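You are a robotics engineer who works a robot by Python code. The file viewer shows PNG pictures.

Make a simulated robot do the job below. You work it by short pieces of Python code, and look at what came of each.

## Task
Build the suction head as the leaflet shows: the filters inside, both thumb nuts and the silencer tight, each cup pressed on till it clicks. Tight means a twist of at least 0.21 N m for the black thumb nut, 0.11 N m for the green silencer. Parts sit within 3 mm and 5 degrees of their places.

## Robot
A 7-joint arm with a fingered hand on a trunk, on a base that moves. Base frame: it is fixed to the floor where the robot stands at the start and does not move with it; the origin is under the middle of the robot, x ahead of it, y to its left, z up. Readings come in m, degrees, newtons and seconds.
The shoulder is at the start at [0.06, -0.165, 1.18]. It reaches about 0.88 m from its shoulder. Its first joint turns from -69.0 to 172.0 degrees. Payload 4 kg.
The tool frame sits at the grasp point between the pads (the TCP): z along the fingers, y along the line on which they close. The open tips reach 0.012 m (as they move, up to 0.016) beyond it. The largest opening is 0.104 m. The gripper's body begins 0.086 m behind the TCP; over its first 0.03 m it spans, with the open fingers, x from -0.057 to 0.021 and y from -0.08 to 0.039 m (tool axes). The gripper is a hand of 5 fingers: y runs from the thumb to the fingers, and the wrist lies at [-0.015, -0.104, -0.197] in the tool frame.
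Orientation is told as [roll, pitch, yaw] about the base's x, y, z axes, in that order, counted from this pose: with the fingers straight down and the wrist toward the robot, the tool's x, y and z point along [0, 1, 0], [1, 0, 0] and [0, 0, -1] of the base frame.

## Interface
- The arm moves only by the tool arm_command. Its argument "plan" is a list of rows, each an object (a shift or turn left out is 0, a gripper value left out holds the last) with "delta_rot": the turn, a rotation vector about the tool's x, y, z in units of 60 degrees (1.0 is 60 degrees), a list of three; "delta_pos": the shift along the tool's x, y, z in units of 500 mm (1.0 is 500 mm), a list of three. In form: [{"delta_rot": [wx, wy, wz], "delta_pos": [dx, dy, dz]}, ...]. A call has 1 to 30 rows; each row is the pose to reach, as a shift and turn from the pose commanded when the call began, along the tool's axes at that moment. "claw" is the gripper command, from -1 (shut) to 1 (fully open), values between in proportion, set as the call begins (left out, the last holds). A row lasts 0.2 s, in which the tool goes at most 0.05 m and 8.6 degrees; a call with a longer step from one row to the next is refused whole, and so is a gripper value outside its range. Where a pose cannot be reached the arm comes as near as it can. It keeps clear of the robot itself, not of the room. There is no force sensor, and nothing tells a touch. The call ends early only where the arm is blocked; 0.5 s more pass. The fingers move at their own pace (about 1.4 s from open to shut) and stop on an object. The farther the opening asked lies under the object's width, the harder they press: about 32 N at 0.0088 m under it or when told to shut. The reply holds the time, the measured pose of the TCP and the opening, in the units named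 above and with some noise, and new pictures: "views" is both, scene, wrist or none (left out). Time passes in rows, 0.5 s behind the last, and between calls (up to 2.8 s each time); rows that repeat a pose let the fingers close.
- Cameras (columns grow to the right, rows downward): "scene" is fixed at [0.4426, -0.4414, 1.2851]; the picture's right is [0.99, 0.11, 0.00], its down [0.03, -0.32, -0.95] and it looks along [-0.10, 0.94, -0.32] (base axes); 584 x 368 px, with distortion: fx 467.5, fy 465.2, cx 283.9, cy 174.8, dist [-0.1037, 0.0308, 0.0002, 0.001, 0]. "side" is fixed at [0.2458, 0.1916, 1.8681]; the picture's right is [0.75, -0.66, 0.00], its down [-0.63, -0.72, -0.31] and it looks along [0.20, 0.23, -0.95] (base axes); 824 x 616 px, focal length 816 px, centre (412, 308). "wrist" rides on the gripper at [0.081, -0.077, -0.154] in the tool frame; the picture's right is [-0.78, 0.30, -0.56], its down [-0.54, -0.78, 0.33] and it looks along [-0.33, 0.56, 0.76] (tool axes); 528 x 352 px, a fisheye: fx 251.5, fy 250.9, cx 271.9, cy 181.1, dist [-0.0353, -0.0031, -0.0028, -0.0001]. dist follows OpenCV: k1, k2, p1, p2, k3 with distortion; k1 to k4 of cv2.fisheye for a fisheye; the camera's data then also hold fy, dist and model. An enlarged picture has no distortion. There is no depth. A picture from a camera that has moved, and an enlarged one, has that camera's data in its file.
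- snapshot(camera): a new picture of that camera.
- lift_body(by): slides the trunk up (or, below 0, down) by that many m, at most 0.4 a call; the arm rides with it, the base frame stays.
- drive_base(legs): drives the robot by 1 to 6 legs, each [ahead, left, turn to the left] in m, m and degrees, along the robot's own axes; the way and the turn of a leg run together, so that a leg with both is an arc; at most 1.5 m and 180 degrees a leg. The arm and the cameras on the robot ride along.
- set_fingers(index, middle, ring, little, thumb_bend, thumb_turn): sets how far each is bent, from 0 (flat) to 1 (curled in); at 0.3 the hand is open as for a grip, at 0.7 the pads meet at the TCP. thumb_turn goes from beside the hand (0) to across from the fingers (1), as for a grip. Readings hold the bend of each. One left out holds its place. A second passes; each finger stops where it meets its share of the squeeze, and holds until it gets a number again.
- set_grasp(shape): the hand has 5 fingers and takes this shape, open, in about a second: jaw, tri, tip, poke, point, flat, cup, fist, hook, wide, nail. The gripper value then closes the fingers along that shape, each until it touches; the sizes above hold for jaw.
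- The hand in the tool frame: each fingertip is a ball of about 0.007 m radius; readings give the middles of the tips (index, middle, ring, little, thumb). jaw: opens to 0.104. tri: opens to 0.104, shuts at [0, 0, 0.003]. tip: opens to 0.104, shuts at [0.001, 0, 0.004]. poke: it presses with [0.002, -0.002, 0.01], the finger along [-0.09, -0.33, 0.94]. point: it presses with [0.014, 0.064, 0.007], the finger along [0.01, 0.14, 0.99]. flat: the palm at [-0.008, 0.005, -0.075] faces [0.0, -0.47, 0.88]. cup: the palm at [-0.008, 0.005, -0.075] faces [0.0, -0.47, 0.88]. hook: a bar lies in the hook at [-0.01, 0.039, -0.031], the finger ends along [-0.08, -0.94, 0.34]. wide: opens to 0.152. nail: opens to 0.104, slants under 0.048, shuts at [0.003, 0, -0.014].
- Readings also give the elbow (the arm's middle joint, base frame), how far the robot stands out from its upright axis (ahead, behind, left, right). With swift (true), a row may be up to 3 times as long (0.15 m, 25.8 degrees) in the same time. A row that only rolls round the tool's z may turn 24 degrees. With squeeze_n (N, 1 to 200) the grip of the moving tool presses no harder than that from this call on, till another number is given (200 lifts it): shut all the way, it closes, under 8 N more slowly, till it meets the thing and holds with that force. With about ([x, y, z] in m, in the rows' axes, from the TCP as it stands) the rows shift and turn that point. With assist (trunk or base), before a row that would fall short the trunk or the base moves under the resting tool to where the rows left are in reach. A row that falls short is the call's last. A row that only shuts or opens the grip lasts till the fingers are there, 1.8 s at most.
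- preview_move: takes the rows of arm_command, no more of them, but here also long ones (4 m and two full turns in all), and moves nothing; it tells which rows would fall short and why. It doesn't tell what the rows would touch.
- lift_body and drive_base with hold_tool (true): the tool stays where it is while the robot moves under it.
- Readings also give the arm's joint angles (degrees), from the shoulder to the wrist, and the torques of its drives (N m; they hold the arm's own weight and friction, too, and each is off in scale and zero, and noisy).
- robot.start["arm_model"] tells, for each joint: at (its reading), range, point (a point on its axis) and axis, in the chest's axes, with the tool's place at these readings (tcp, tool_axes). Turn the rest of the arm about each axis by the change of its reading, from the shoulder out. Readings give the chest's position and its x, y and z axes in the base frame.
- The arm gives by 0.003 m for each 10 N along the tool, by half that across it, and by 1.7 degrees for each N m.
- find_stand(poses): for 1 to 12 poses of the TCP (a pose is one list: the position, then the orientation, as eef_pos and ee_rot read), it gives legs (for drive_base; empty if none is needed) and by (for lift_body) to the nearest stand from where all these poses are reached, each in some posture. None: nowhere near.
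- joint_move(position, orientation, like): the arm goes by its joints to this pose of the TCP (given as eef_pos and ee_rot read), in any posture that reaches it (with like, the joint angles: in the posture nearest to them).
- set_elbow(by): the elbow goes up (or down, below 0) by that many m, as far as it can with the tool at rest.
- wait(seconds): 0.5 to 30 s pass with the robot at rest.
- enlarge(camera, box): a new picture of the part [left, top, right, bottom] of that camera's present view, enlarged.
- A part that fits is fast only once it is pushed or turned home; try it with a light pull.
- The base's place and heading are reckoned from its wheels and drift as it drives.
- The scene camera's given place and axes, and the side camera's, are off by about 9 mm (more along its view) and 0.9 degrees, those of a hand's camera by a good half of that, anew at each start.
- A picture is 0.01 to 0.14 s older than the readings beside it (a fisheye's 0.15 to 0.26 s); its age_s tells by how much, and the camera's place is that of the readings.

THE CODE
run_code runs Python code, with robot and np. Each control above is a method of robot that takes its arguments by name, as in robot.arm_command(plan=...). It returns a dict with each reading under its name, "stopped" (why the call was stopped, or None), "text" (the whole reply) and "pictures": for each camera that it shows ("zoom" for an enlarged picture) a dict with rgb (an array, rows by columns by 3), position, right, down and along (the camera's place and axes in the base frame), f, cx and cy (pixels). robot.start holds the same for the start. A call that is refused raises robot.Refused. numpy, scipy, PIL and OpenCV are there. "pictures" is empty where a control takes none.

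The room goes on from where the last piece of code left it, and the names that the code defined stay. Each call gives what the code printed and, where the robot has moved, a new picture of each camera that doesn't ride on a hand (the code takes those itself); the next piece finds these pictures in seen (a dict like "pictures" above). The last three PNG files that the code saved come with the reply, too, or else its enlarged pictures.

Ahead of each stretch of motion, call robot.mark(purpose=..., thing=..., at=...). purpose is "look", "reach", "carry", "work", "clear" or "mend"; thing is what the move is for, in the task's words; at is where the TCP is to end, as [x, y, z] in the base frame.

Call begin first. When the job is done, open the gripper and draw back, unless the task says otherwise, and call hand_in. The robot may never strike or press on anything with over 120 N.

Request:
begin()

```text
The code runs in /workdir/runs/start0.
time: 0.0
eef_pos: [0.1935, 0.2467, 1.2169]
ee_rot: [0.1, 0.2, 0.1]
finger_gap: 0.1038
shape: jaw
bend: [0.3, 0.3, 0.3, 0.3, 0.3, 0.97]
fingertips: [[0.0056, 0.0586, 0.0029], [-0.0112, 0.0586, 0.0037], [-0.0283, 0.0593, -0.0009], [-0.0428, 0.0571, -0.0187], [0.0004, -0.0593, 0.0016]]
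joint angles: [138.3, -19.1, -66.5, 98.5, 104.1, -107.6, 122.0]
joint torques: [6.31, 11.25, 4.24, -2.63, -0.75, -0.24, 0.0]
elbow: [0.2639, -0.0377, 1.4193]
trunk travel left (down, up): [-0.675, 0.235]
robot x, y, heading: [0.0041, -0.0012, -0.1]
stands out: [0.347, 0.24, 0.283, 0.24]
chest position: [0.0014, 0.001, 1.1803]
chest axes: [[1.0, 0.0, -0.0012], [0.0, 1.0, -0.0003], [0.0012, 0.0003, 1.0]]
at 0 s; pictures: scene, side
```

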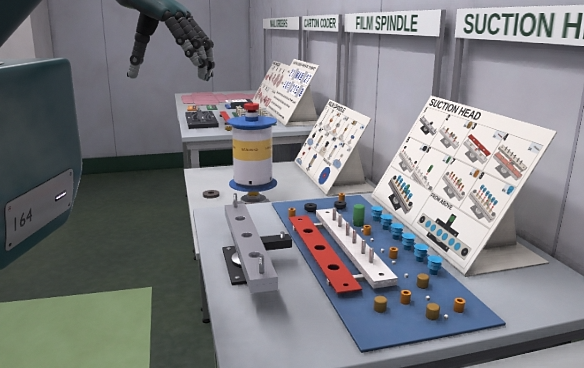

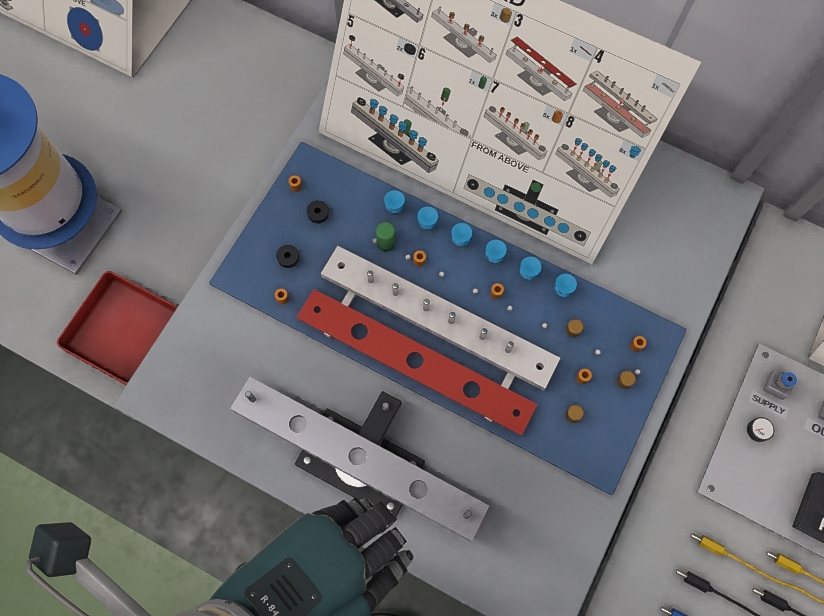

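```python
print(robot.start.keys())
print(robot.start['arm_model'])
from PIL import Image
def sv(p,n):
    Image.fromarray(np.asarray(p['rgb']).astype(np.uint8)).save(n)
r=robot.enlarge(camera='scene',box=[370,80,570,285]); sv(r['pictures']['zoom'],'a.png'); print(r['text'])
r=robot.enlarge(camera='side',box=[320,0,520,200]); sv(r['pictures']['zoom'],'b.png')
r=robot.enlarge(camera='side',box=[460,10,710,270]); sv(r['pictures']['zoom'],'c.png')
print({k:(v if k!='rgb' else v.shape) for k,v in r['pictures']['zoom'].items()})
```

```text
dict_keys(['stopped', 'text', 'time', 'eef_pos', 'ee_rot', 'finger_gap', 'shape', 'bend', 'fingertips', 'joint angles', 'joint torques', 'elbow', 'trunk travel left (down, up)', 'robot x, y, heading', 'stands out', 'chest position', 'chest axes', 'pictures', 'arm_model'])
{'at': [138.27, -19.07, -66.46, 98.51, 104.08, -107.59, 121.97], 'range': [[-66.0, 170.0], [-23.0, 147.0], [-147.0, 147.0], [2.0, 144.0], [-164.0, 164.0], [-115.0, 115.0], [-172.0, 172.0]], 'point': [[0.0585, -0.0954, -0.0001], [0.0585, -0.1654, -0.0001], [0.1226, -0.1321, 0.072], [0.2622, -0.037, 0.2409], [0.2132, 0.0548, 0.2485], [0.0859, 0.2308, 0.2348], [0.1191, 0.2308, 0.1909]], 'axis': [[0.0, -1.0, -0.0003], [0.7472, 0.0002, -0.6646], [0.6282, 0.3265, 0.7063], [-0.5983, -0.3777, 0.7067], [-0.5849, 0.8086, -0.0631], [0.6767, 0.5294, 0.5117], [0.603, 0.0003, -0.7978]], 'slides': [False, False, False, False, False, False, False], 'tcp': [0.1907, 0.2458, 0.0377], 'tool_axes': [[-0.0002, 1.0, 0.0002], [1.0, 0.0002, 0.0014], [0.0014, 0.0002, -1.0]]}
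1.73 times; it has an f, cx and cy of its own
{'position': array([0.2458, 0.1916, 1.8681]), 'right': array([ 0.753 , -0.6581,  0.    ]), 'down': array([-0.6253, -0.7155, -0.3114]), 'along': array([ 0.205 ,  0.2345, -0.9503]), 'f': 1932.1, 'cx': 2.1, 'cy': 706.0, 'age_s': 0.091, 'rgb': (616, 824, 3)}
at 0 s; pictures: a.png, b.png, c.png
```

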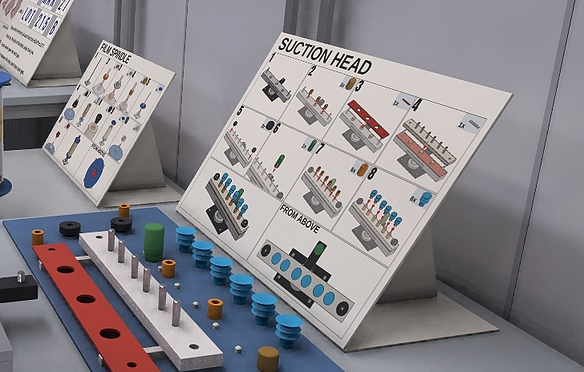

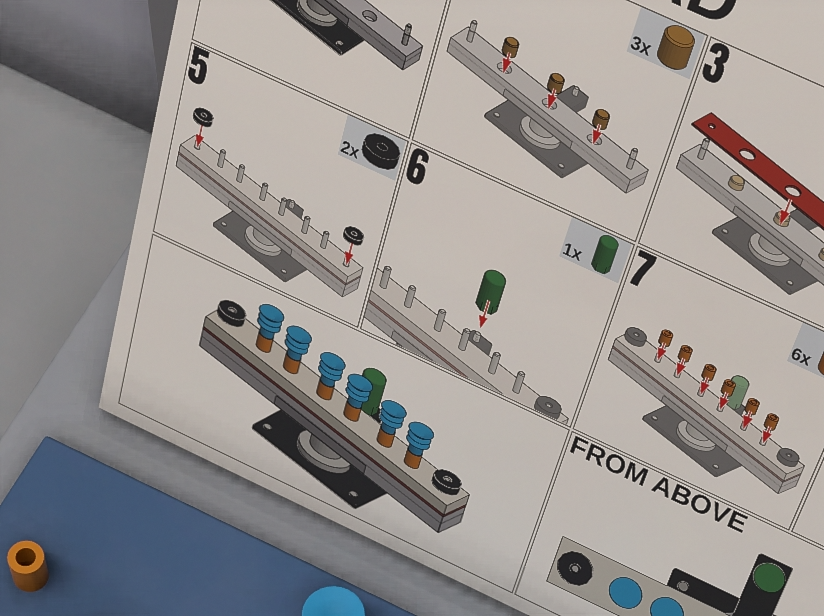

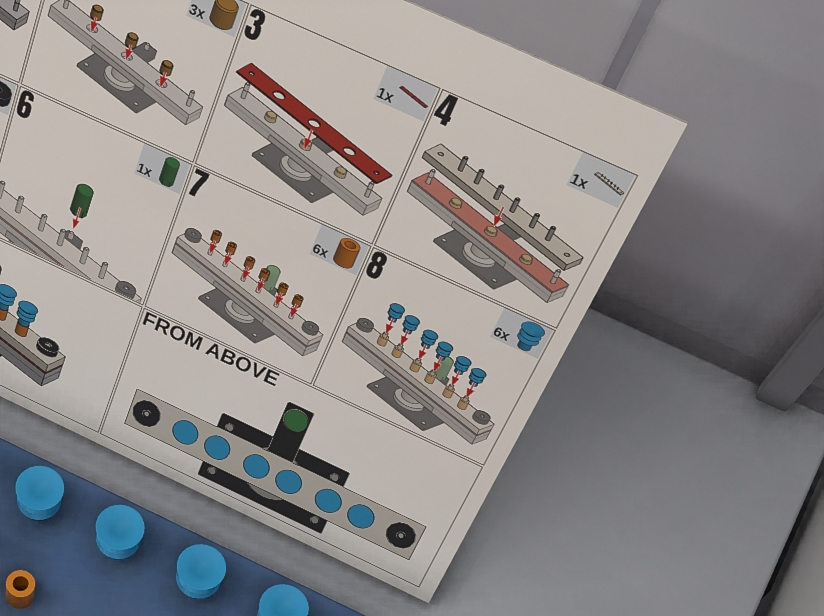

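```python
r=robot.enlarge(camera='side',box=[220,360,500,560]); sv(r['pictures']['zoom'],'a.png'); print(r['text'])
r=robot.enlarge(camera='side',box=[260,160,460,360]); sv(r['pictures']['zoom'],'b.png')
r=robot.enlarge(camera='side',box=[450,240,670,440]); sv(r['pictures']['zoom'],'c.png')
```

```text
2.94 times; it has an f, cx and cy of its own
at 0 s; pictures: a.png, b.png, c.png
```

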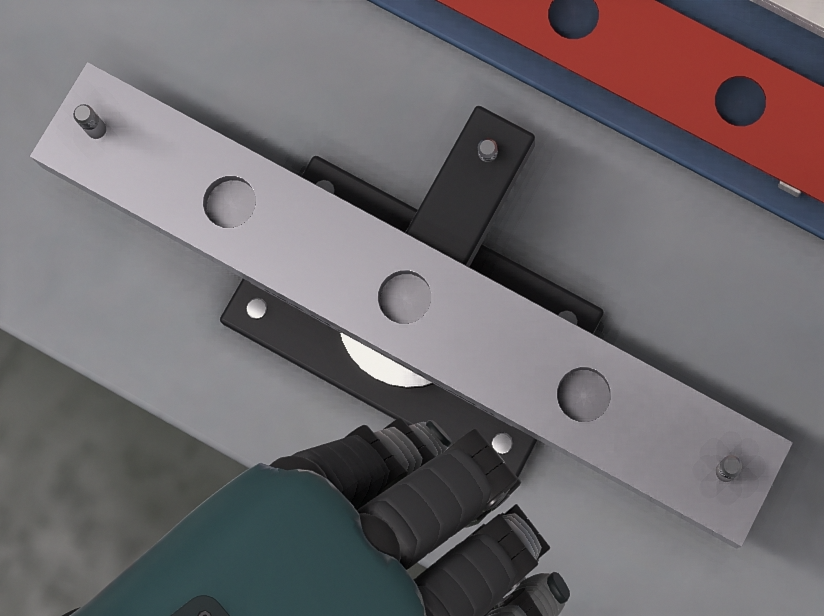

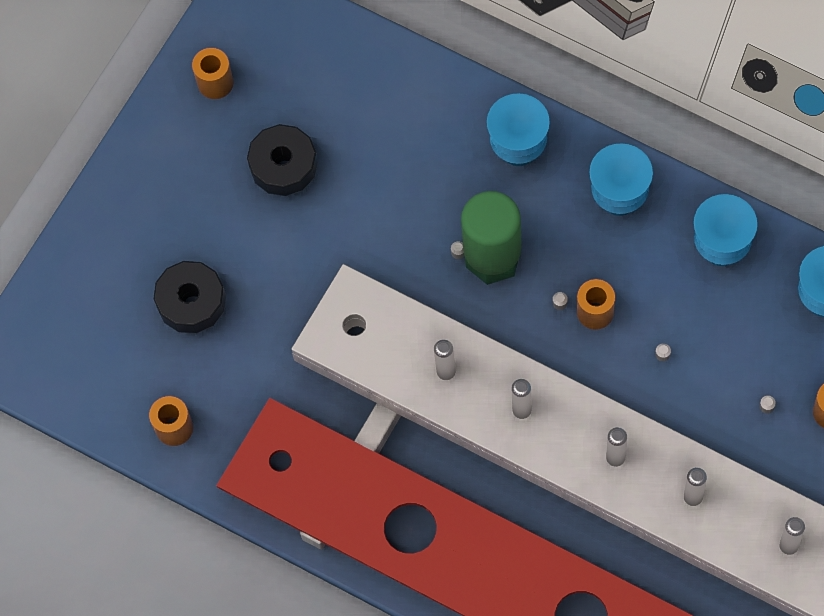

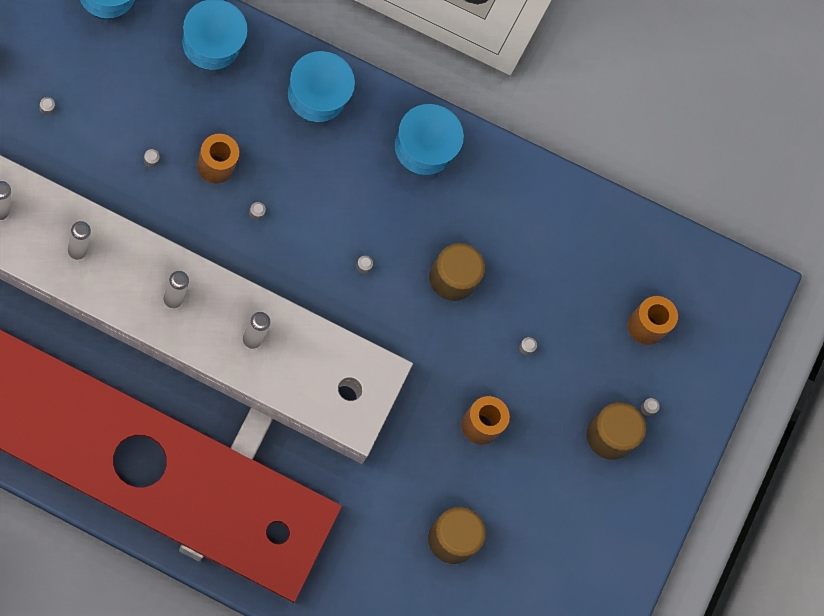

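```python
r=robot.enlarge(camera='scene',box=[200,190,340,305]); sv(r['pictures']['zoom'],'a.png'); print(r['text'])
r=robot.enlarge(camera='scene',box=[280,180,420,270]); sv(r['pictures']['zoom'],'b.png')
r=robot.enlarge(camera='scene',box=[340,230,490,335]); sv(r['pictures']['zoom'],'c.png')
for k,p in robot.start['pictures'].items(): print(k,{k:(v if k!='rgb' else v.shape) for k,v in p.items()})
```

```text
3.18 times; it has an f, cx and cy of its own
scene {'position': array([ 0.4426, -0.4414,  1.2851]), 'right': array([0.9942, 0.1075, 0.    ]), 'down': array([ 0.0347, -0.3207, -0.9465]), 'along': array([-0.1018,  0.9411, -0.3226]), 'f': 467.5, 'cx': 283.9, 'cy': 174.8, 'fy': 465.2, 'dist': array([-0.1037,  0.0308,  0.0002,  0.001 ,  0.    ]), 'model': 'radial', 'age_s': 0.1, 'rgb': (368, 584, 3)}
wrist {'position': array([0.1165, 0.3273, 1.3727]), 'right': array([ 0.2956, -0.7756,  0.5579]), 'down': array([-0.7774, -0.5347, -0.3314]), 'along': array([ 0.5553, -0.3357, -0.7609]), 'f': 251.5, 'cx': 271.9, 'cy': 181.1, 'fy': 250.9, 'dist': array([-0.0353, -0.0031, -0.0028, -0.0001]), 'model': 'fisheye', 'age_s': 0.206, 'rgb': (352, 528, 3)}
side {'position': array([0.2458, 0.1916, 1.8681]), 'right': array([ 0.753 , -0.6581,  0.    ]), 'down': array([-0.6253, -0.7155, -0.3114]), 'along': array([ 0.205 ,  0.2345, -0.9503]), 'f': 815.5, 'cx': 412.0, 'cy': 308.0, 'age_s': 0.091, 'rgb': (616, 824, 3)}
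at 0 s; pictures: a.png, b.png, c.png
```

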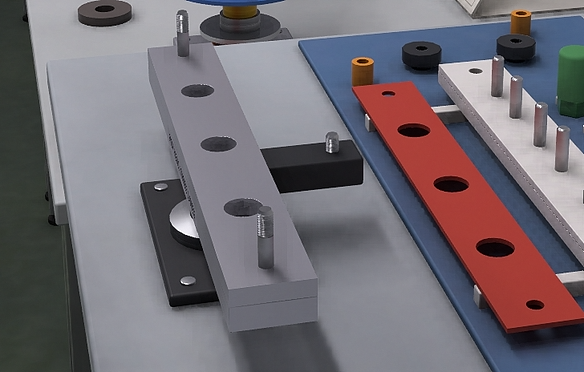

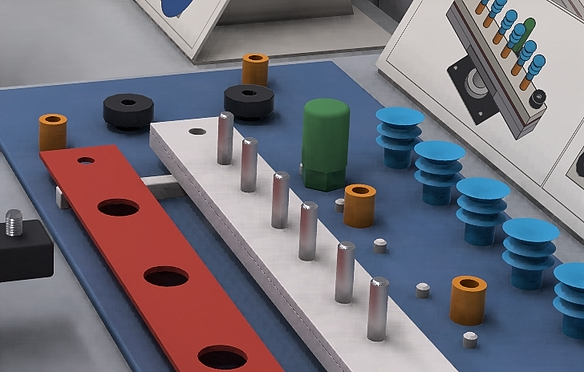

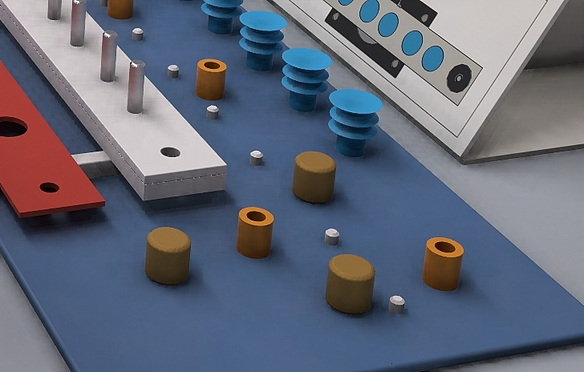

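```python
import cv2, pickle
from scipy.spatial.transform import Rotation as Rot
from scipy.optimize import least_squares
np.set_printoptions(precision=4,suppress=True,linewidth=160)
def camR(p): return np.array([p['right'],p['down'],p['along']])
def norm_xy(p,uv):
    uv=np.array(uv,float).reshape(-1,1,2)
    K=np.array([[p['f'],0,p['cx']],[0,p.get('fy',p['f']),p['cy']],[0,0,1.]])
    m=p.get('model')
    if m=='fisheye': return cv2.fisheye.undistortPoints(uv,K,np.array(p['dist'],float).reshape(4,1)).reshape(-1,2)
    if m=='radial': return cv2.undistortPoints(uv,K,np.array(p['dist'],float)).reshape(-1,2)
    return ((uv.reshape(-1,2)-[p['cx'],p['cy']])/[p['f'],p.get('fy',p['f'])])
def ray(p,u,v):
    x,y=norm_xy(p,[u,v])[0]
    d=camR(p).T@np.array([x,y,1.]); return np.array(p['position'],float),d/np.linalg.norm(d)
def proj(p,P):
    P=np.array(P,float).reshape(-1,3)
    c=(P-p['position'])@camR(p).T
    K=np.array([[p['f'],0,p['cx']],[0,p.get('fy',p['f']),p['cy']],[0,0,1.]])
    m=p.get('model')
    if m=='fisheye': return cv2.fisheye.projectPoints(c.reshape(-1,1,3),np.zeros(3),np.zeros(3),K,np.array(p['dist'],float).reshape(4,1))[0].reshape(-1,2)
    if m=='radial': return cv2.projectPoints(c.reshape(-1,1,3),np.zeros(3),np.zeros(3),K,np.array(p['dist'],float))[0].reshape(-1,2)
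    return c[:,:2]/c[:,2:]*[p['f'],p.get('fy',p['f'])]+[p['cx'],p['cy']]
def tri(rays):
    A=np.zeros((3,3));b=np.zeros(3)
    for o,d in rays:
        M=np.eye(3)-np.outer(d,d);A+=M;b+=M@o
    P=np.linalg.solve(A,b)
    return P,[float(np.linalg.norm(np.cross(P-o,d))) for o,d in rays]
def onz(p,u,v,z):
    o,d=ray(p,u,v); return o+d*(z-o[2])/d[2]
def zoom(cam,box,name=None):
    p=robot.enlarge(camera=cam,box=[int(b) for b in box])['pictures']['zoom']
    if name: sv(p,name)
    return p
Z={}
Z['s1']=zoom('side',[220,360,500,560]); Z['s2']=zoom('side',[260,160,460,360]); Z['s3']=zoom('side',[450,240,670,440])
Z['c1']=zoom('scene',[200,190,340,305]); Z['c2']=zoom('scene',[280,180,420,270]); Z['c3']=zoom('scene',[340,230,490,335])
pts={'studL':(('s1',84,113),('c1',182,13)),
'studR':(('s1',730,466),('c1',265,210)),
'silstud':(('s1',487,149),('c1',333,135)),
'hole1':(('s1',229,202),('c1',197,91)),
'hole2':(('s1',405,297),('c1',218,144)),
'hole3':(('s1',584,394),('c1',243,207)),
'barc_fl':(('s1',87,62),('c1',212,42)),
'barc_nl':(('s1',30,156),('c1',147,47)),
'barc_fr':(('s1',792,442),('c1',317,278)),
'barc_nr':(('s1',740,545),('c1',227,290)),
'nutA':(('s2',281,155),('c2',249,92)),
'nutB':(('s2',188,292),('c2',129,101)),
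'sl1':(('s2',210,64),('c2',256,57)),
'sl2':(('s2',168,413),('c2',53,118)),
'sl3':(('s2',596,296),('c2',360,190)),
'sl4':(('s3',219,151),('c3',211,64)),
'sl5':(('s3',488,414),('c3',256,215)),
'sl6':(('s3',658,314),('c3',445,246)),
'f1':(('s3',460,264),('c3',314,159)),
'f2':(('s3',620,424),('c3',351,264)),
'f3':(('s3',461,528),('c3',168,236)),
'cup6':(('s3',430,134),('c3',356,100)),
'cup1':(('s2',518,121),('c2',399,115)),
'covhL':(('s2',354,325),('c2',198,131)),
'covhR':(('s3',350,389),('c3',170,152)),
'gashL':(('s2',280,460),('c2',86,160)),
'gashR':(('s3',278,532),('c3',49,187)),
'sil':(('s2',491,219),('c2',327,104)),
}
for k,v in pts.items():
    P,e=tri([ray(Z[a],u,w) for a,u,w in v]); print(k,P,np.round(e,4))
r=robot.snapshot(camera='wrist'); sv(r['pictures']['wrist'],'a.png')
```

```text
studL [0.2369 0.4718 0.9242] [0.0024 0.0024]
studR [0.3369 0.1998 0.9298] [0.0008 0.0008]
silstud [0.3517 0.3596 0.894 ] [0.0019 0.0019]
hole1 [0.2583 0.4122 0.8947] [0.0021 0.0021]
hole2 [0.2869 0.335  0.8967] [0.0015 0.0015]
hole3 [0.3153 0.2587 0.8983] [0.001 0.001]
barc_fl [0.2511 0.4973 0.8934] [0.0029 0.0029]
barc_nl [0.2092 0.481  0.8945] [0.0027 0.0027]
barc_fr [0.364  0.1907 0.8991] [0.0004 0.0004]
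barc_nr [0.3222 0.1753 0.899 ] [0.0003 0.0003]
nutA [0.4634 0.635  0.848 ] [0.0024 0.0024]
nutB [0.3916 0.6106 0.849 ] [0.0027 0.0027]
sl1 [0.4677 0.6903 0.8495] [0.0028 0.0028]
sl2 [0.3498 0.5709 0.8529] [0.0025 0.0025]
sl3 [0.5219 0.4903 0.8535] [0.0014 0.0014]
sl4 [0.567  0.3873 0.8559] [0.0009 0.0009]
sl5 [0.5707 0.2298 0.8582] [0.0004 0.0004]
sl6 [0.6545 0.2134 0.8581] [0.0004 0.0004]
f1 [0.6071 0.2833 0.8591] [0.0003 0.0003]
f2 [0.6076 0.191  0.8603] [0.0002 0.0002]
f3 [0.5273 0.2033 0.8612] [0.0002 0.0002]
cup6 [0.6359 0.3318 0.8675] [0.001 0.001]
cup1 [0.5481 0.5722 0.8633] [0.0014 0.0014]
covhL [0.4341 0.5474 0.8587] [0.0023 0.0023]
covhR [0.5337 0.2744 0.8636] [0.0004 0.0004]
gashL [0.3728 0.5244 0.8483] [0.0022 0.0022]
gashR [0.4728 0.2514 0.8535] [0.0004 0.0004]
sil [0.5045 0.5379 0.8822] [0.0021 0.0021]
at 0 s; pictures: a.png
```

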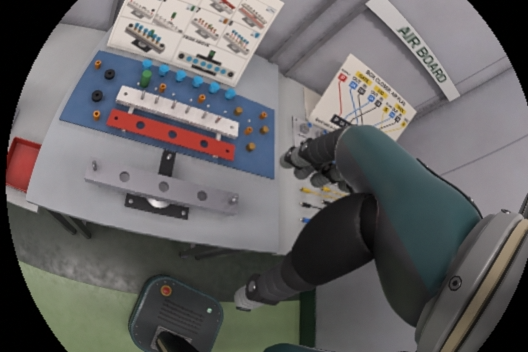

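```python
import os
print(os.cpu_count())
p=zoom('wrist',[220,100,400,330],'a.png'); print({k:(v if k!='rgb' else v.shape) for k,v in p.items()})
p=zoom('scene',[110,0,240,90],'b.png'); print({k:(v if k!='rgb' else v.shape) for k,v in p.items()})
p=zoom('scene',[215,240,312,301],'c.png'); print({k:(v if k!='rgb' else v.shape) for k,v in p.items()})
S=robot.start['pictures']['side']
n_=np.array([np.cos(np.radians(20.2)),np.sin(np.radians(20.2)),0]); t_=np.array([-n_[1],n_[0],0])
for uv in [(117,408),(0,340),(310,523),(470,610),(765,187),(580,612),(320,133),(592,262),(700,62)]:
    P=onz(S,*uv,0.835); print(uv,P,P@n_,P@t_)
```

```text
2
{'position': array([0.1165, 0.3273, 1.3727]), 'right': array([ 0.2956, -0.7756,  0.5579]), 'down': array([-0.7774, -0.5347, -0.3314]), 'along': array([ 0.5553, -0.3357, -0.7609]), 'f': 455.1, 'cx': 166.0, 'cy': 170.8, 'age_s': 0.206, 'rgb': (528, 528, 3)}
{'position': array([ 0.4426, -0.4414,  1.2851]), 'right': array([0.9942, 0.1075, 0.    ]), 'down': array([ 0.0347, -0.3207, -0.9465]), 'along': array([-0.1018,  0.9411, -0.3226]), 'f': 1825.7, 'cx': 728.1, 'cy': 706.6, 'age_s': 0.1, 'rgb': (372, 584, 3)}
{'position': array([ 0.4426, -0.4414,  1.2851]), 'right': array([0.9942, 0.1075, 0.    ]), 'down': array([ 0.0347, -0.3207, -0.9465]), 'along': array([-0.1018,  0.9411, -0.3226]), 'f': 2786.7, 'cx': 415.1, 'cy': -391.4, 'age_s': 0.1, 'rgb': (372, 584, 3)}
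(117, 408) [0.0952 0.5938 0.835 ] 0.2944079456936875 0.524388216812987
(0, 340) [0.0312 0.77   0.835 ] 0.29514547835157584 0.711894308810499
(310, 523) [0.1917 0.3199 0.835 ] 0.29038136508263723 0.23398800756965624
(470, 610) [0.272  0.1167 0.835 ] 0.29553033932195777 0.015598539644224568
(765, 187) [0.9585 0.2554 0.835 ] 0.9877416920370559 -0.09132614176161526
(580, 612) [0.3689 0.029  0.835 ] 0.3562021708429099 -0.10011302325963757
(320, 133) [0.5431 0.7322 0.835 ] 0.7625072260514927 0.4996127361498974
(592, 262) [0.696  0.3351 0.835 ] 0.7689300538384225 0.07420032950322315
(700, 62) [1.0415 0.4545 0.835 ] 1.1343494091151893 0.06692327432183363
at 0 s; pictures: a.png, b.png, c.png
```

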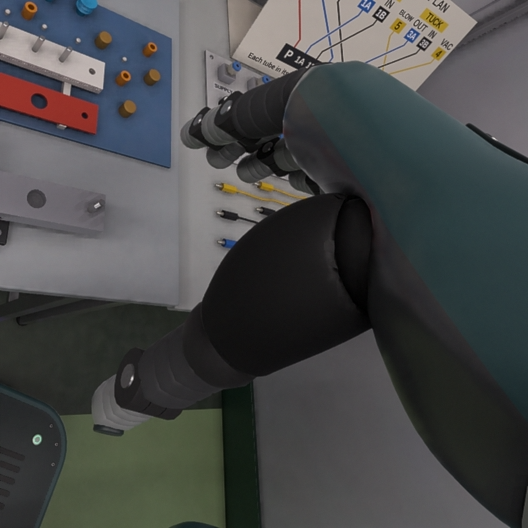

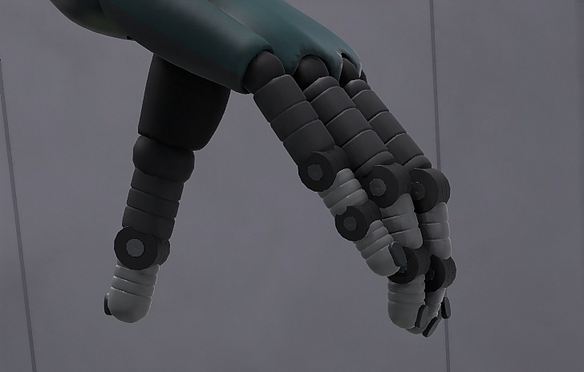

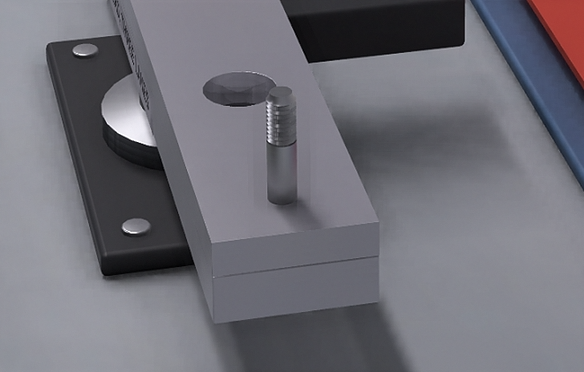

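```python
from scipy import ndimage as ndi
from scipy.optimize import minimize
from PIL import ImageDraw
BASE={k:{kk:vv for kk,vv in robot.start['pictures'][k].items() if kk!='rgb'} for k in ('scene','side')}
SIZE={'scene':(584,368),'side':(824,616),'wrist':(528,352)}
def zoom_at(cam,P,base=None,k=6):
    b=base if base is not None else BASE[cam]
    u,v=proj(b,P)[0]; W,H=SIZE[cam]; w,h=W/k,H/k
    l=int(np.clip(round(u-w/2),0,W-w)); t=int(np.clip(round(v-h/2),0,H-h))
    p=zoom(cam,[l,t,l+int(np.ceil(w)),t+int(np.ceil(h))]); p['cam']=cam
    return p
def circ(C,r,n=72,a0=0,a1=360,ax=None):
    a=np.radians(np.linspace(a0,a1,n,endpoint=(a1-a0<360)))
    if ax is None: e1,e2=np.array([1.,0,0]),np.array([0,1.,0])
    else:
        ax=np.array(ax,float)/np.linalg.norm(ax); e1=np.array([1.,0,0])-ax*ax[0]; e1/=np.linalg.norm(e1); e2=np.cross(ax,e1)
    return np.array(C)+r*(np.outer(np.cos(a),e1)+np.outer(np.sin(a),e2))
def grads(p,s=1.0):
    key='g%.1f'%s
    if key not in p:
        im=np.sqrt(np.asarray(p['rgb'],float)/255.)*255
        p[key]=(np.stack([ndi.gaussian_filter(im[...,c],s,order=(0,1)) for c in range(3)],-1),np.stack([ndi.gaussian_filter(im[...,c],s,order=(1,0)) for c in range(3)],-1))
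    return p[key]
def samp(A,uv): return np.stack([ndi.map_coordinates(A[...,c],[uv[:,1],uv[:,0]],order=1,mode='nearest') for c in range(3)],-1)
def edge_score(p,uv,nrm,s=1.0,cap=6.):
    gx,gy=grads(p,s)
    g=np.linalg.norm(samp(gx,uv)*nrm[:,:1]+samp(gy,uv)*nrm[:,1:],axis=1)
    return np.mean(np.sqrt(g+0.3))
def normals(uv):
    t=np.gradient(uv,axis=0); t/=np.linalg.norm(t,axis=1,keepdims=True)+1e-12
    return np.stack([t[:,1],-t[:,0]],1)
def fit_circle(p,C,r,rng=14,rs=(0.85,1.15),a0=0,a1=360,ax=None):
    uv=proj(p,circ(C,r,72,a0,a1,ax)); c=proj(p,C)[0]; nr=normals(uv); d=uv-c
    best=[]
    for s in np.arange(rs[0],rs[1]+1e-6,0.05):
        for du in np.arange(-rng,rng+1,2):
            for dv in np.arange(-rng,rng+1,2):
                best.append((edge_score(p,c+[du,dv]+d*s,nr,1.5),du,dv,s))
    best.sort(reverse=True); x0=np.array(best[0][1:],float)
    fixed=rs[0]==rs[1]
    f=lambda x:-edge_score(p,c+x[:2]+d*(rs[0] if fixed else x[2]/20),nr,1.0)
    x0[2]*=20
    x=minimize(f,x0,method='Nelder-Mead',options=dict(initial_simplex=x0+np.vstack([np.zeros(3),np.eye(3)*0.8]),xatol=0.02,fatol=1e-4)).x
    s=rs[0] if fixed else x[2]/20
    return c+x[:2],r*s,c+x[:2]+d*s,-f(x)
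def tile(p,c,curves=(),half=50,scale=2,label=''):
    im=Image.fromarray(np.asarray(p['rgb']).astype(np.uint8)); l,t=int(round(c[0]-half)),int(round(c[1]-half))
    im=im.crop((l,t,l+2*half,t+2*half)).resize((int(2*half*scale),)*2,Image.BICUBIC); d=ImageDraw.Draw(im)
    for cv in curves:
        for u,v in np.array(cv).reshape(-1,2):
            x,y=(u-l+0.5)*scale-0.5,(v-t+0.5)*scale-0.5; d.point((x,y),fill=(0,255,0))
    d.text((2,2),label,fill=(255,255,0)); return im
def sheet(tiles,name,cols=6):
    w,h=tiles[0].size; rows=(len(tiles)+cols-1)//cols
    S=Image.new('RGB',(w*cols,h*rows))
    for i,t in enumerate(tiles): S.paste(t,((i%cols)*w,(i//cols)*h))
    S.save(name)
G={k:tri([ray(Z[a],u,w) for a,u,w in v])[0] for k,v in pts.items()}
for i in range(2,6): G['cup%d'%i]=G['cup1']+(G['cup6']-G['cup1'])*(i-1)/5
G['gasb1']=G['gashL']+(G['gashR']-G['gashL'])*(0.5-0.0817/0.29);G['gasb2']=(G['gashL']+G['gashR'])/2;G['gasb3']=G['gashL']+(G['gashR']-G['gashL'])*(0.5+0.0817/0.29)
RAD={'hole':0.011,'nut':0.014,'sl':0.008,'f':0.010,'cup':0.013,'covh':0.0048,'gash':0.0048,'gasb':0.011}
def rad(k):
    for a in ('hole','nut','sl','cup','covh','gash','gasb','f'):
        if k.startswith(a): return RAD[a]
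OBS={}
for cam in ('side','scene'):
    T=[]
    for k in G:
        if rad(k) is None: continue
        p=zoom_at(cam,G[k]); c,r,uv,sc=fit_circle(p,G[k],rad(k),rng=16)
        OBS[(k,cam)]=dict(xy=norm_xy(p,c)[0],r=r,p=p,c=c)
        T.append(tile(p,c,[uv],half=75 if cam=='side' else 55,scale=180/150 if cam=='side' else 180/110,label='%s %.1f'%(k,r*2000)))
    sheet(T,'a.png' if cam=='side' else 'b.png',7)
```

```text
at 0 s; pictures: a.png, b.png
```

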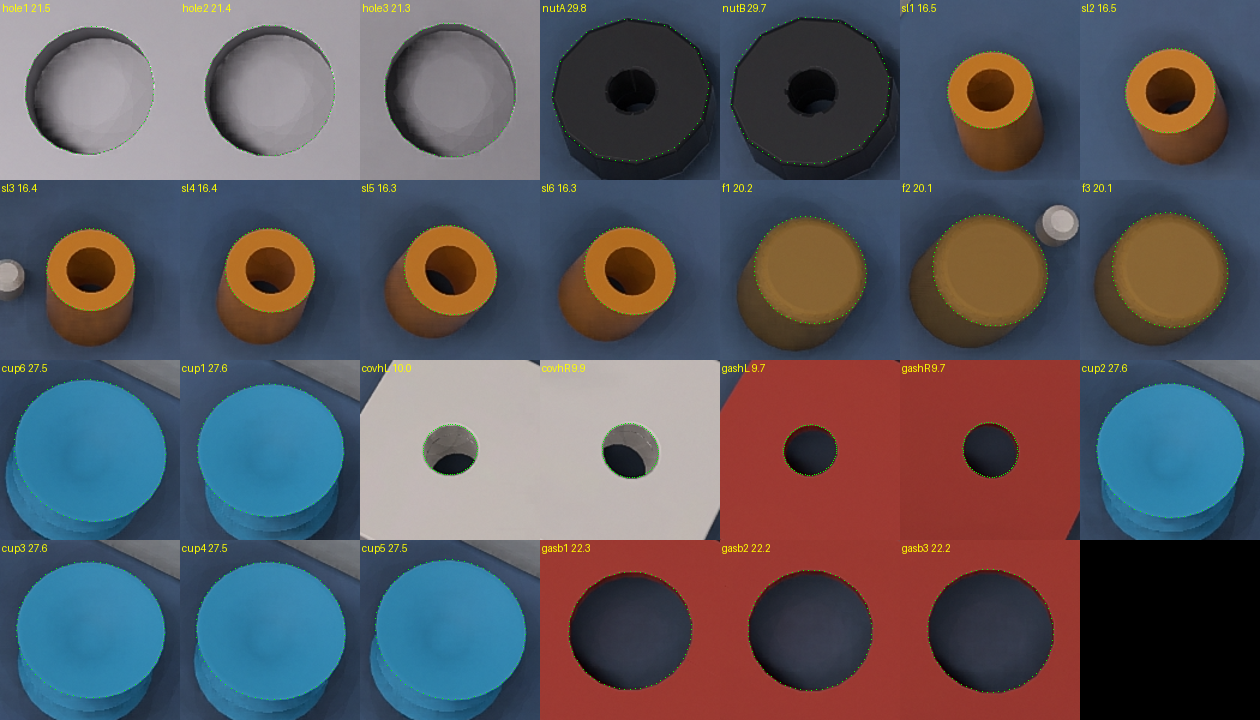

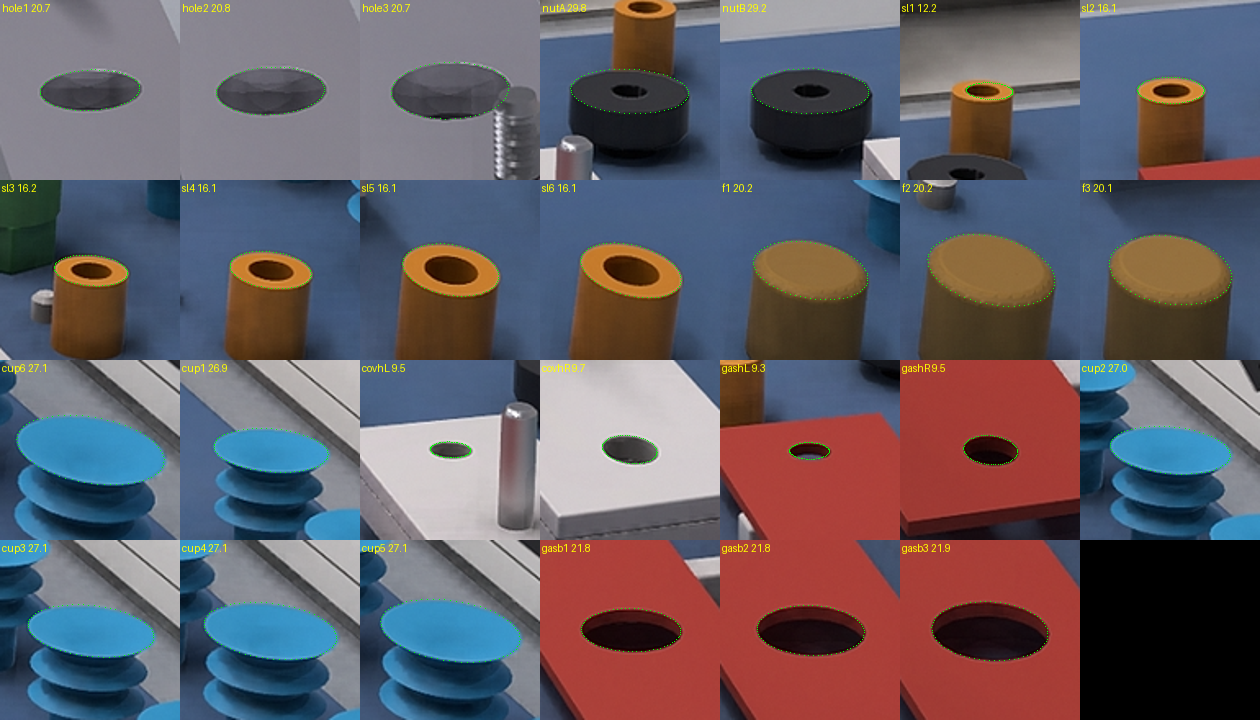

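```python
c,r,uv,sc=fit_circle(OBS[('sl1','scene')]['p'],G['sl1'],0.008,rng=16,rs=(1,1)); p=OBS[('sl1','scene')]['p']; OBS[('sl1','scene')].update(xy=norm_xy(p,c)[0],r=r,c=c)
W0={kk:vv for kk,vv in robot.snapshot(camera='wrist')['pictures']['wrist'].items() if kk!='rgb'}
print(W0)
T=[tile(p,c,[uv],half=45,scale=2)]
for k in G:
    if rad(k) is None: continue
    p=zoom_at('wrist',G[k],W0); c,r,uv,sc=fit_circle(p,G[k],OBS[(k,'side')]['r']*0.99,rng=30,rs=(1,1))
    OBS[(k,'w0')]=dict(xy=norm_xy(p,c)[0],r=r,p=p,c=c)
    T.append(tile(p,c,[uv],half=60,scale=1.5,label='%s %s'%(k,np.round(c-proj(p,G[k])[0]))))
print({k:(v if k!='rgb' else v.shape) for k,v in p.items() if k[0]!='g'})
sheet(T,'a.png',7)
```

```text
{'position': array([0.1165, 0.3273, 1.3727]), 'right': array([ 0.2956, -0.7756,  0.5579]), 'down': array([-0.7774, -0.5347, -0.3314]), 'along': array([ 0.5553, -0.3357, -0.7609]), 'f': 251.5, 'cx': 271.9, 'cy': 181.1, 'fy': 250.9, 'dist': array([-0.0353, -0.0031, -0.0028, -0.0001]), 'model': 'fisheye', 'age_s': 0.206}
{'position': array([0.1165, 0.3273, 1.3727]), 'right': array([ 0.2956, -0.7756,  0.5579]), 'down': array([-0.7774, -0.5347, -0.3314]), 'along': array([ 0.5553, -0.3357, -0.7609]), 'f': 1300.7, 'cx': 682.9, 'cy': 452.4, 'age_s': 0.206, 'rgb': (528, 528, 3), 'cam': 'wrist'}
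at 0 s; pictures: a.png
```

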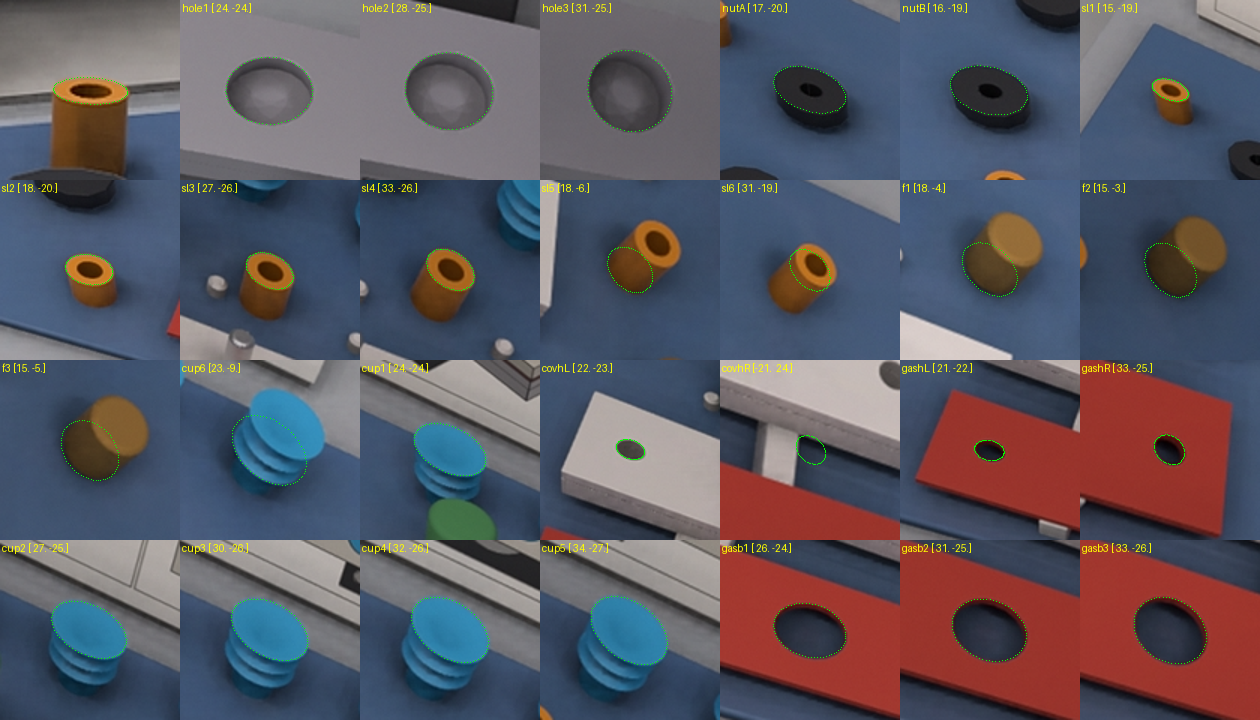

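```python
def corr(p,d):
    q={k:v for k,v in p.items()}
    R=camR(p); U,_,Vt=np.linalg.svd(R); R=U@Vt
    R2=Rot.from_rotvec(d[3:]).as_matrix()@R
    q['right'],q['down'],q['along']=R2; q['position']=np.array(p['position'])+R.T@d[:3]
    return q
BASE['w0']=W0
bad={('sl5','w0'),('sl6','w0'),('f1','w0'),('f2','w0'),('f3','w0'),('cup6','w0'),('covhR','w0')}
names=[k for k in G if rad(k) is not None]
groups=['hole','nut','sl','cup','covh','gas','f']
def grp(k):
    for i,a in enumerate(groups):
        if k.startswith(a): return i
cams=['side','scene','w0']
def ba():
    x0=np.concatenate([np.zeros(18),np.array([G[k][:2] for k in names]).ravel(),[np.mean([G[k][2] for k in names if grp(k)==i]) for i in range(len(groups))]])
    def unpack(x):
        D={c:x[6*i:6*i+6] for i,c in enumerate(cams)}
        P={k:np.array([x[18+2*i],x[19+2*i],x[18+2*len(names)+grp(k)]]) for i,k in enumerate(names)}
        return D,P
    def res(x,show=False):
        D,P=unpack(x); out=[]
        for c in cams:
            q=corr(BASE[c],D[c]); R=camR(q)
            for k in names:
                if (k,c) in bad: continue
                v=R@(P[k]-q['position']); e=(v[:2]/v[2]-OBS[(k,c)]['xy'])*v[2]
                out+=list(e/(0.00025 if (k[0]=='f' or c=='w0') else 0.00012))
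                if show and np.linalg.norm(e)>0.0002: print(c,k,e*1000)
            s=0.6 if c=='w0' else 1
            out+=list(D[c][:3]/(s*np.array([0.004,0.004,0.008])))+list(D[c][3:]/(s*np.radians(0.52)))
        return np.array(out)
    s=least_squares(res,x0,x_scale=0.001,loss='soft_l1',f_scale=2); res(s.x,True)
    return unpack(s.x),s
(D,P),s=ba()
for k,c in list(bad):
    p=OBS[(k,c)]['p']; q=corr(p,D[c]); cc,r,uv,sc=fit_circle(q,P[k],OBS[(k,'side')]['r']*0.99,rng=4,rs=(1,1))
    OBS[(k,c)].update(xy=norm_xy(p,cc)[0],c=cc)
bad=set()
print('---')
(D,P),s=ba()
for c in cams: print(c,D[c][:3]*1000,np.degrees(D[c][3:]))
for k in names: print(k,P[k])
print(np.linalg.norm(P['covhL']-P['covhR']),np.linalg.norm(P['gashL']-P['gashR']),np.linalg.norm(P['hole1']-P['hole3']),np.linalg.norm(P['gasb1']-P['gasb3']),np.linalg.norm(P['cup1']-P['cup6']))
for a,b in [('covhL','covhR'),('gashL','gashR'),('hole1','hole3'),('cup1','cup6')]:
    d=P[a]-P[b]; print(a,np.degrees(np.arctan2(-d[0],d[1])))
```

```text
w0 nutB [-0.1603  0.1256]
w0 sl3 [0.1639 0.1493]
---
w0 nutB [-0.1635  0.1346]
w0 sl3 [0.1634 0.1404]
side [-1.9938  0.6237 -0.1944] [-0.148  -0.5959 -0.4552]
scene [ 3.0155 -3.9224 -3.6695] [-0.7802  0.1506  0.1491]
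w0 [-0.4038  0.9614  4.0777] [0.3351 0.118  0.0358]
hole1 [0.2634 0.4045 0.9167]
hole2 [0.291  0.3295 0.9167]
hole3 [0.3185 0.2545 0.9167]
nutA [0.4651 0.6183 0.8759]
nutB [0.3945 0.5952 0.8759]
sl1 [0.4691 0.6709 0.879 ]
sl2 [0.3537 0.5569 0.879 ]
sl3 [0.5221 0.4778 0.879 ]
sl4 [0.5667 0.3772 0.879 ]
sl5 [0.5701 0.2227 0.879 ]
sl6 [0.6522 0.2064 0.879 ]
f1 [0.6062 0.275  0.8798]
f2 [0.6065 0.184  0.8798]
f3 [0.5274 0.1971 0.8798]
cup6 [0.6338 0.3225 0.8901]
cup1 [0.5478 0.5568 0.8901]
covhL [0.4361 0.5339 0.8849]
covhR [0.5338 0.2677 0.8849]
gashL [0.3761 0.512  0.8739]
gashR [0.4739 0.2457 0.8739]
cup2 [0.5651 0.51   0.8901]
cup3 [0.5823 0.4631 0.8901]
cup4 [0.5994 0.4162 0.8901]
cup5 [0.6167 0.3694 0.8901]
gasb1 [0.3975 0.4538 0.8739]
gasb2 [0.425  0.3788 0.8739]
gasb3 [0.4525 0.3037 0.8739]
0.28359548327162204 0.283679688904571 0.15975657880234043 0.15986148649219822 0.24963495867752022
covhL 20.166169054080864
gashL 20.159025786771217
hole1 20.14999880413233
cup1 20.16165013359084
at 0 s; pictures: none, as the robot has not moved
```

```python
# bench frame: origin at top of middle pocket, X away from robot, Y along bar to the left
yaw0=np.radians(20.16); Rz0=Rot.from_euler('z',yaw0).as_matrix(); O0=P['hole2'].copy(); sc0=0.284/0.28364
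toT=lambda X:(np.array(X)-O0)@Rz0*sc0
CAM={}
for c in cams:
    q=corr(BASE[c],D[c]); CAM[c]=dict(position=toT(q['position']),R=camR(q)@Rz0)
L={k:toT(v) for k,v in P.items()}
for k in L: print(k,np.round(L[k]*1000,1))
def tcam(p,cam=None):
    c=CAM[cam or p['cam']]; q=dict(p); q['position']=c['position']; q['right'],q['down'],q['along']=c['R']; return q
TB={c:tcam(BASE[c],c) for c in ('side','scene')}
def zt(cam,Pt,k=6): return tcam(zoom_at(cam,Pt,TB[cam],k))
def draw(p,curves,name=None,scale=1,col=(0,255,0)):
    im=Image.fromarray(np.asarray(p['rgb']).astype(np.uint8))
    if scale!=1: im=im.resize((int(im.width*scale),int(im.height*scale)),Image.BICUBIC)
    d=ImageDraw.Draw(im)
    for cv in curves:
        for u,v in proj(p,cv): d.point(((u+.5)*scale-.5,(v+.5)*scale-.5),fill=col)
    if name: im.save(name)
    return im
def ruler(p,Pt,zs,off,name=None,scale=2,im=None):
    if im is None: im=draw(p,[],scale=scale)
    d=ImageDraw.Draw(im); e=np.array(p['right']).copy(); e[2]=0; e/=np.linalg.norm(e)
    v=np.array(Pt)-p['position']; e=np.array([v[1],-v[0],0]); e/=np.linalg.norm(e)
    for z in zs:
        a=(proj(p,[np.array([Pt[0],Pt[1],z/1000])+e*o for o in off])+.5)*scale-.5
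        d.line([tuple(a[0]),tuple(a[1])],fill=(0,255,0))
        if z%10==0: d.text((a[1][0]+2,a[1][1]-5),str(z),fill=(255,255,0))
    if name: im.save(name)
    return im
p=zt('scene',[0,-0.142,0.005]); ruler(p,[0,-0.142,0],range(0,36,2),(0.004,0.008),'a.png')
p=zt('scene',L['f3']+[0.03,0.0,-0.01]); im=ruler(p,L['f3'],range(-64,-30,2),(0.010,0.013)); im=ruler(p,L['sl5'],range(-64,-30,2),(0.008,0.011),'b.png',im=im)
p=zt('scene',L['cup6']+[0,0.0,-0.01]); im=ruler(p,L['cup6'],range(-64,-20,2),(0.014,0.017),'c.png')
```

```text
hole1 [-0. 80.  0.]
hole2 [0. 0. 0.]
hole3 [ -0. -80.   0.]
nutA [263.4 211.4 -40.8]
nutB [189.  214.  -40.8]
sl1 [285.3 259.4 -37.7]
sl2 [137.4 192.1 -37.7]
sl3 [268.4  59.7 -37.7]
sl4 [275.7 -50.3 -37.7]
sl5 [ 225.5 -196.7  -37.7]
sl6 [ 297.  -240.3  -37.7]
f1 [ 277.5 -160.   -37. ]
f2 [ 246.3 -245.6  -37. ]
f3 [ 176.5 -206.   -37. ]
cup6 [ 319.9 -124.9  -26.6]
cup1 [319.9 125.1 -26.6]
covhL [206.9 142.1 -31.9]
covhR [ 206.9 -141.9  -31.9]
gashL [143.  142.1 -42.8]
gashR [ 143.  -141.9  -42.8]
cup2 [319.9  75.  -26.6]
cup3 [319.9  25.1 -26.6]
cup4 [319.9 -25.  -26.6]
cup5 [319.9 -74.9 -26.6]
gasb1 [143.   80.1 -42.8]
gasb2 [143.1   0.1 -42.8]
gasb3 [143.  -80.  -42.8]
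at 0 s; pictures: a.png, b.png, c.png
```

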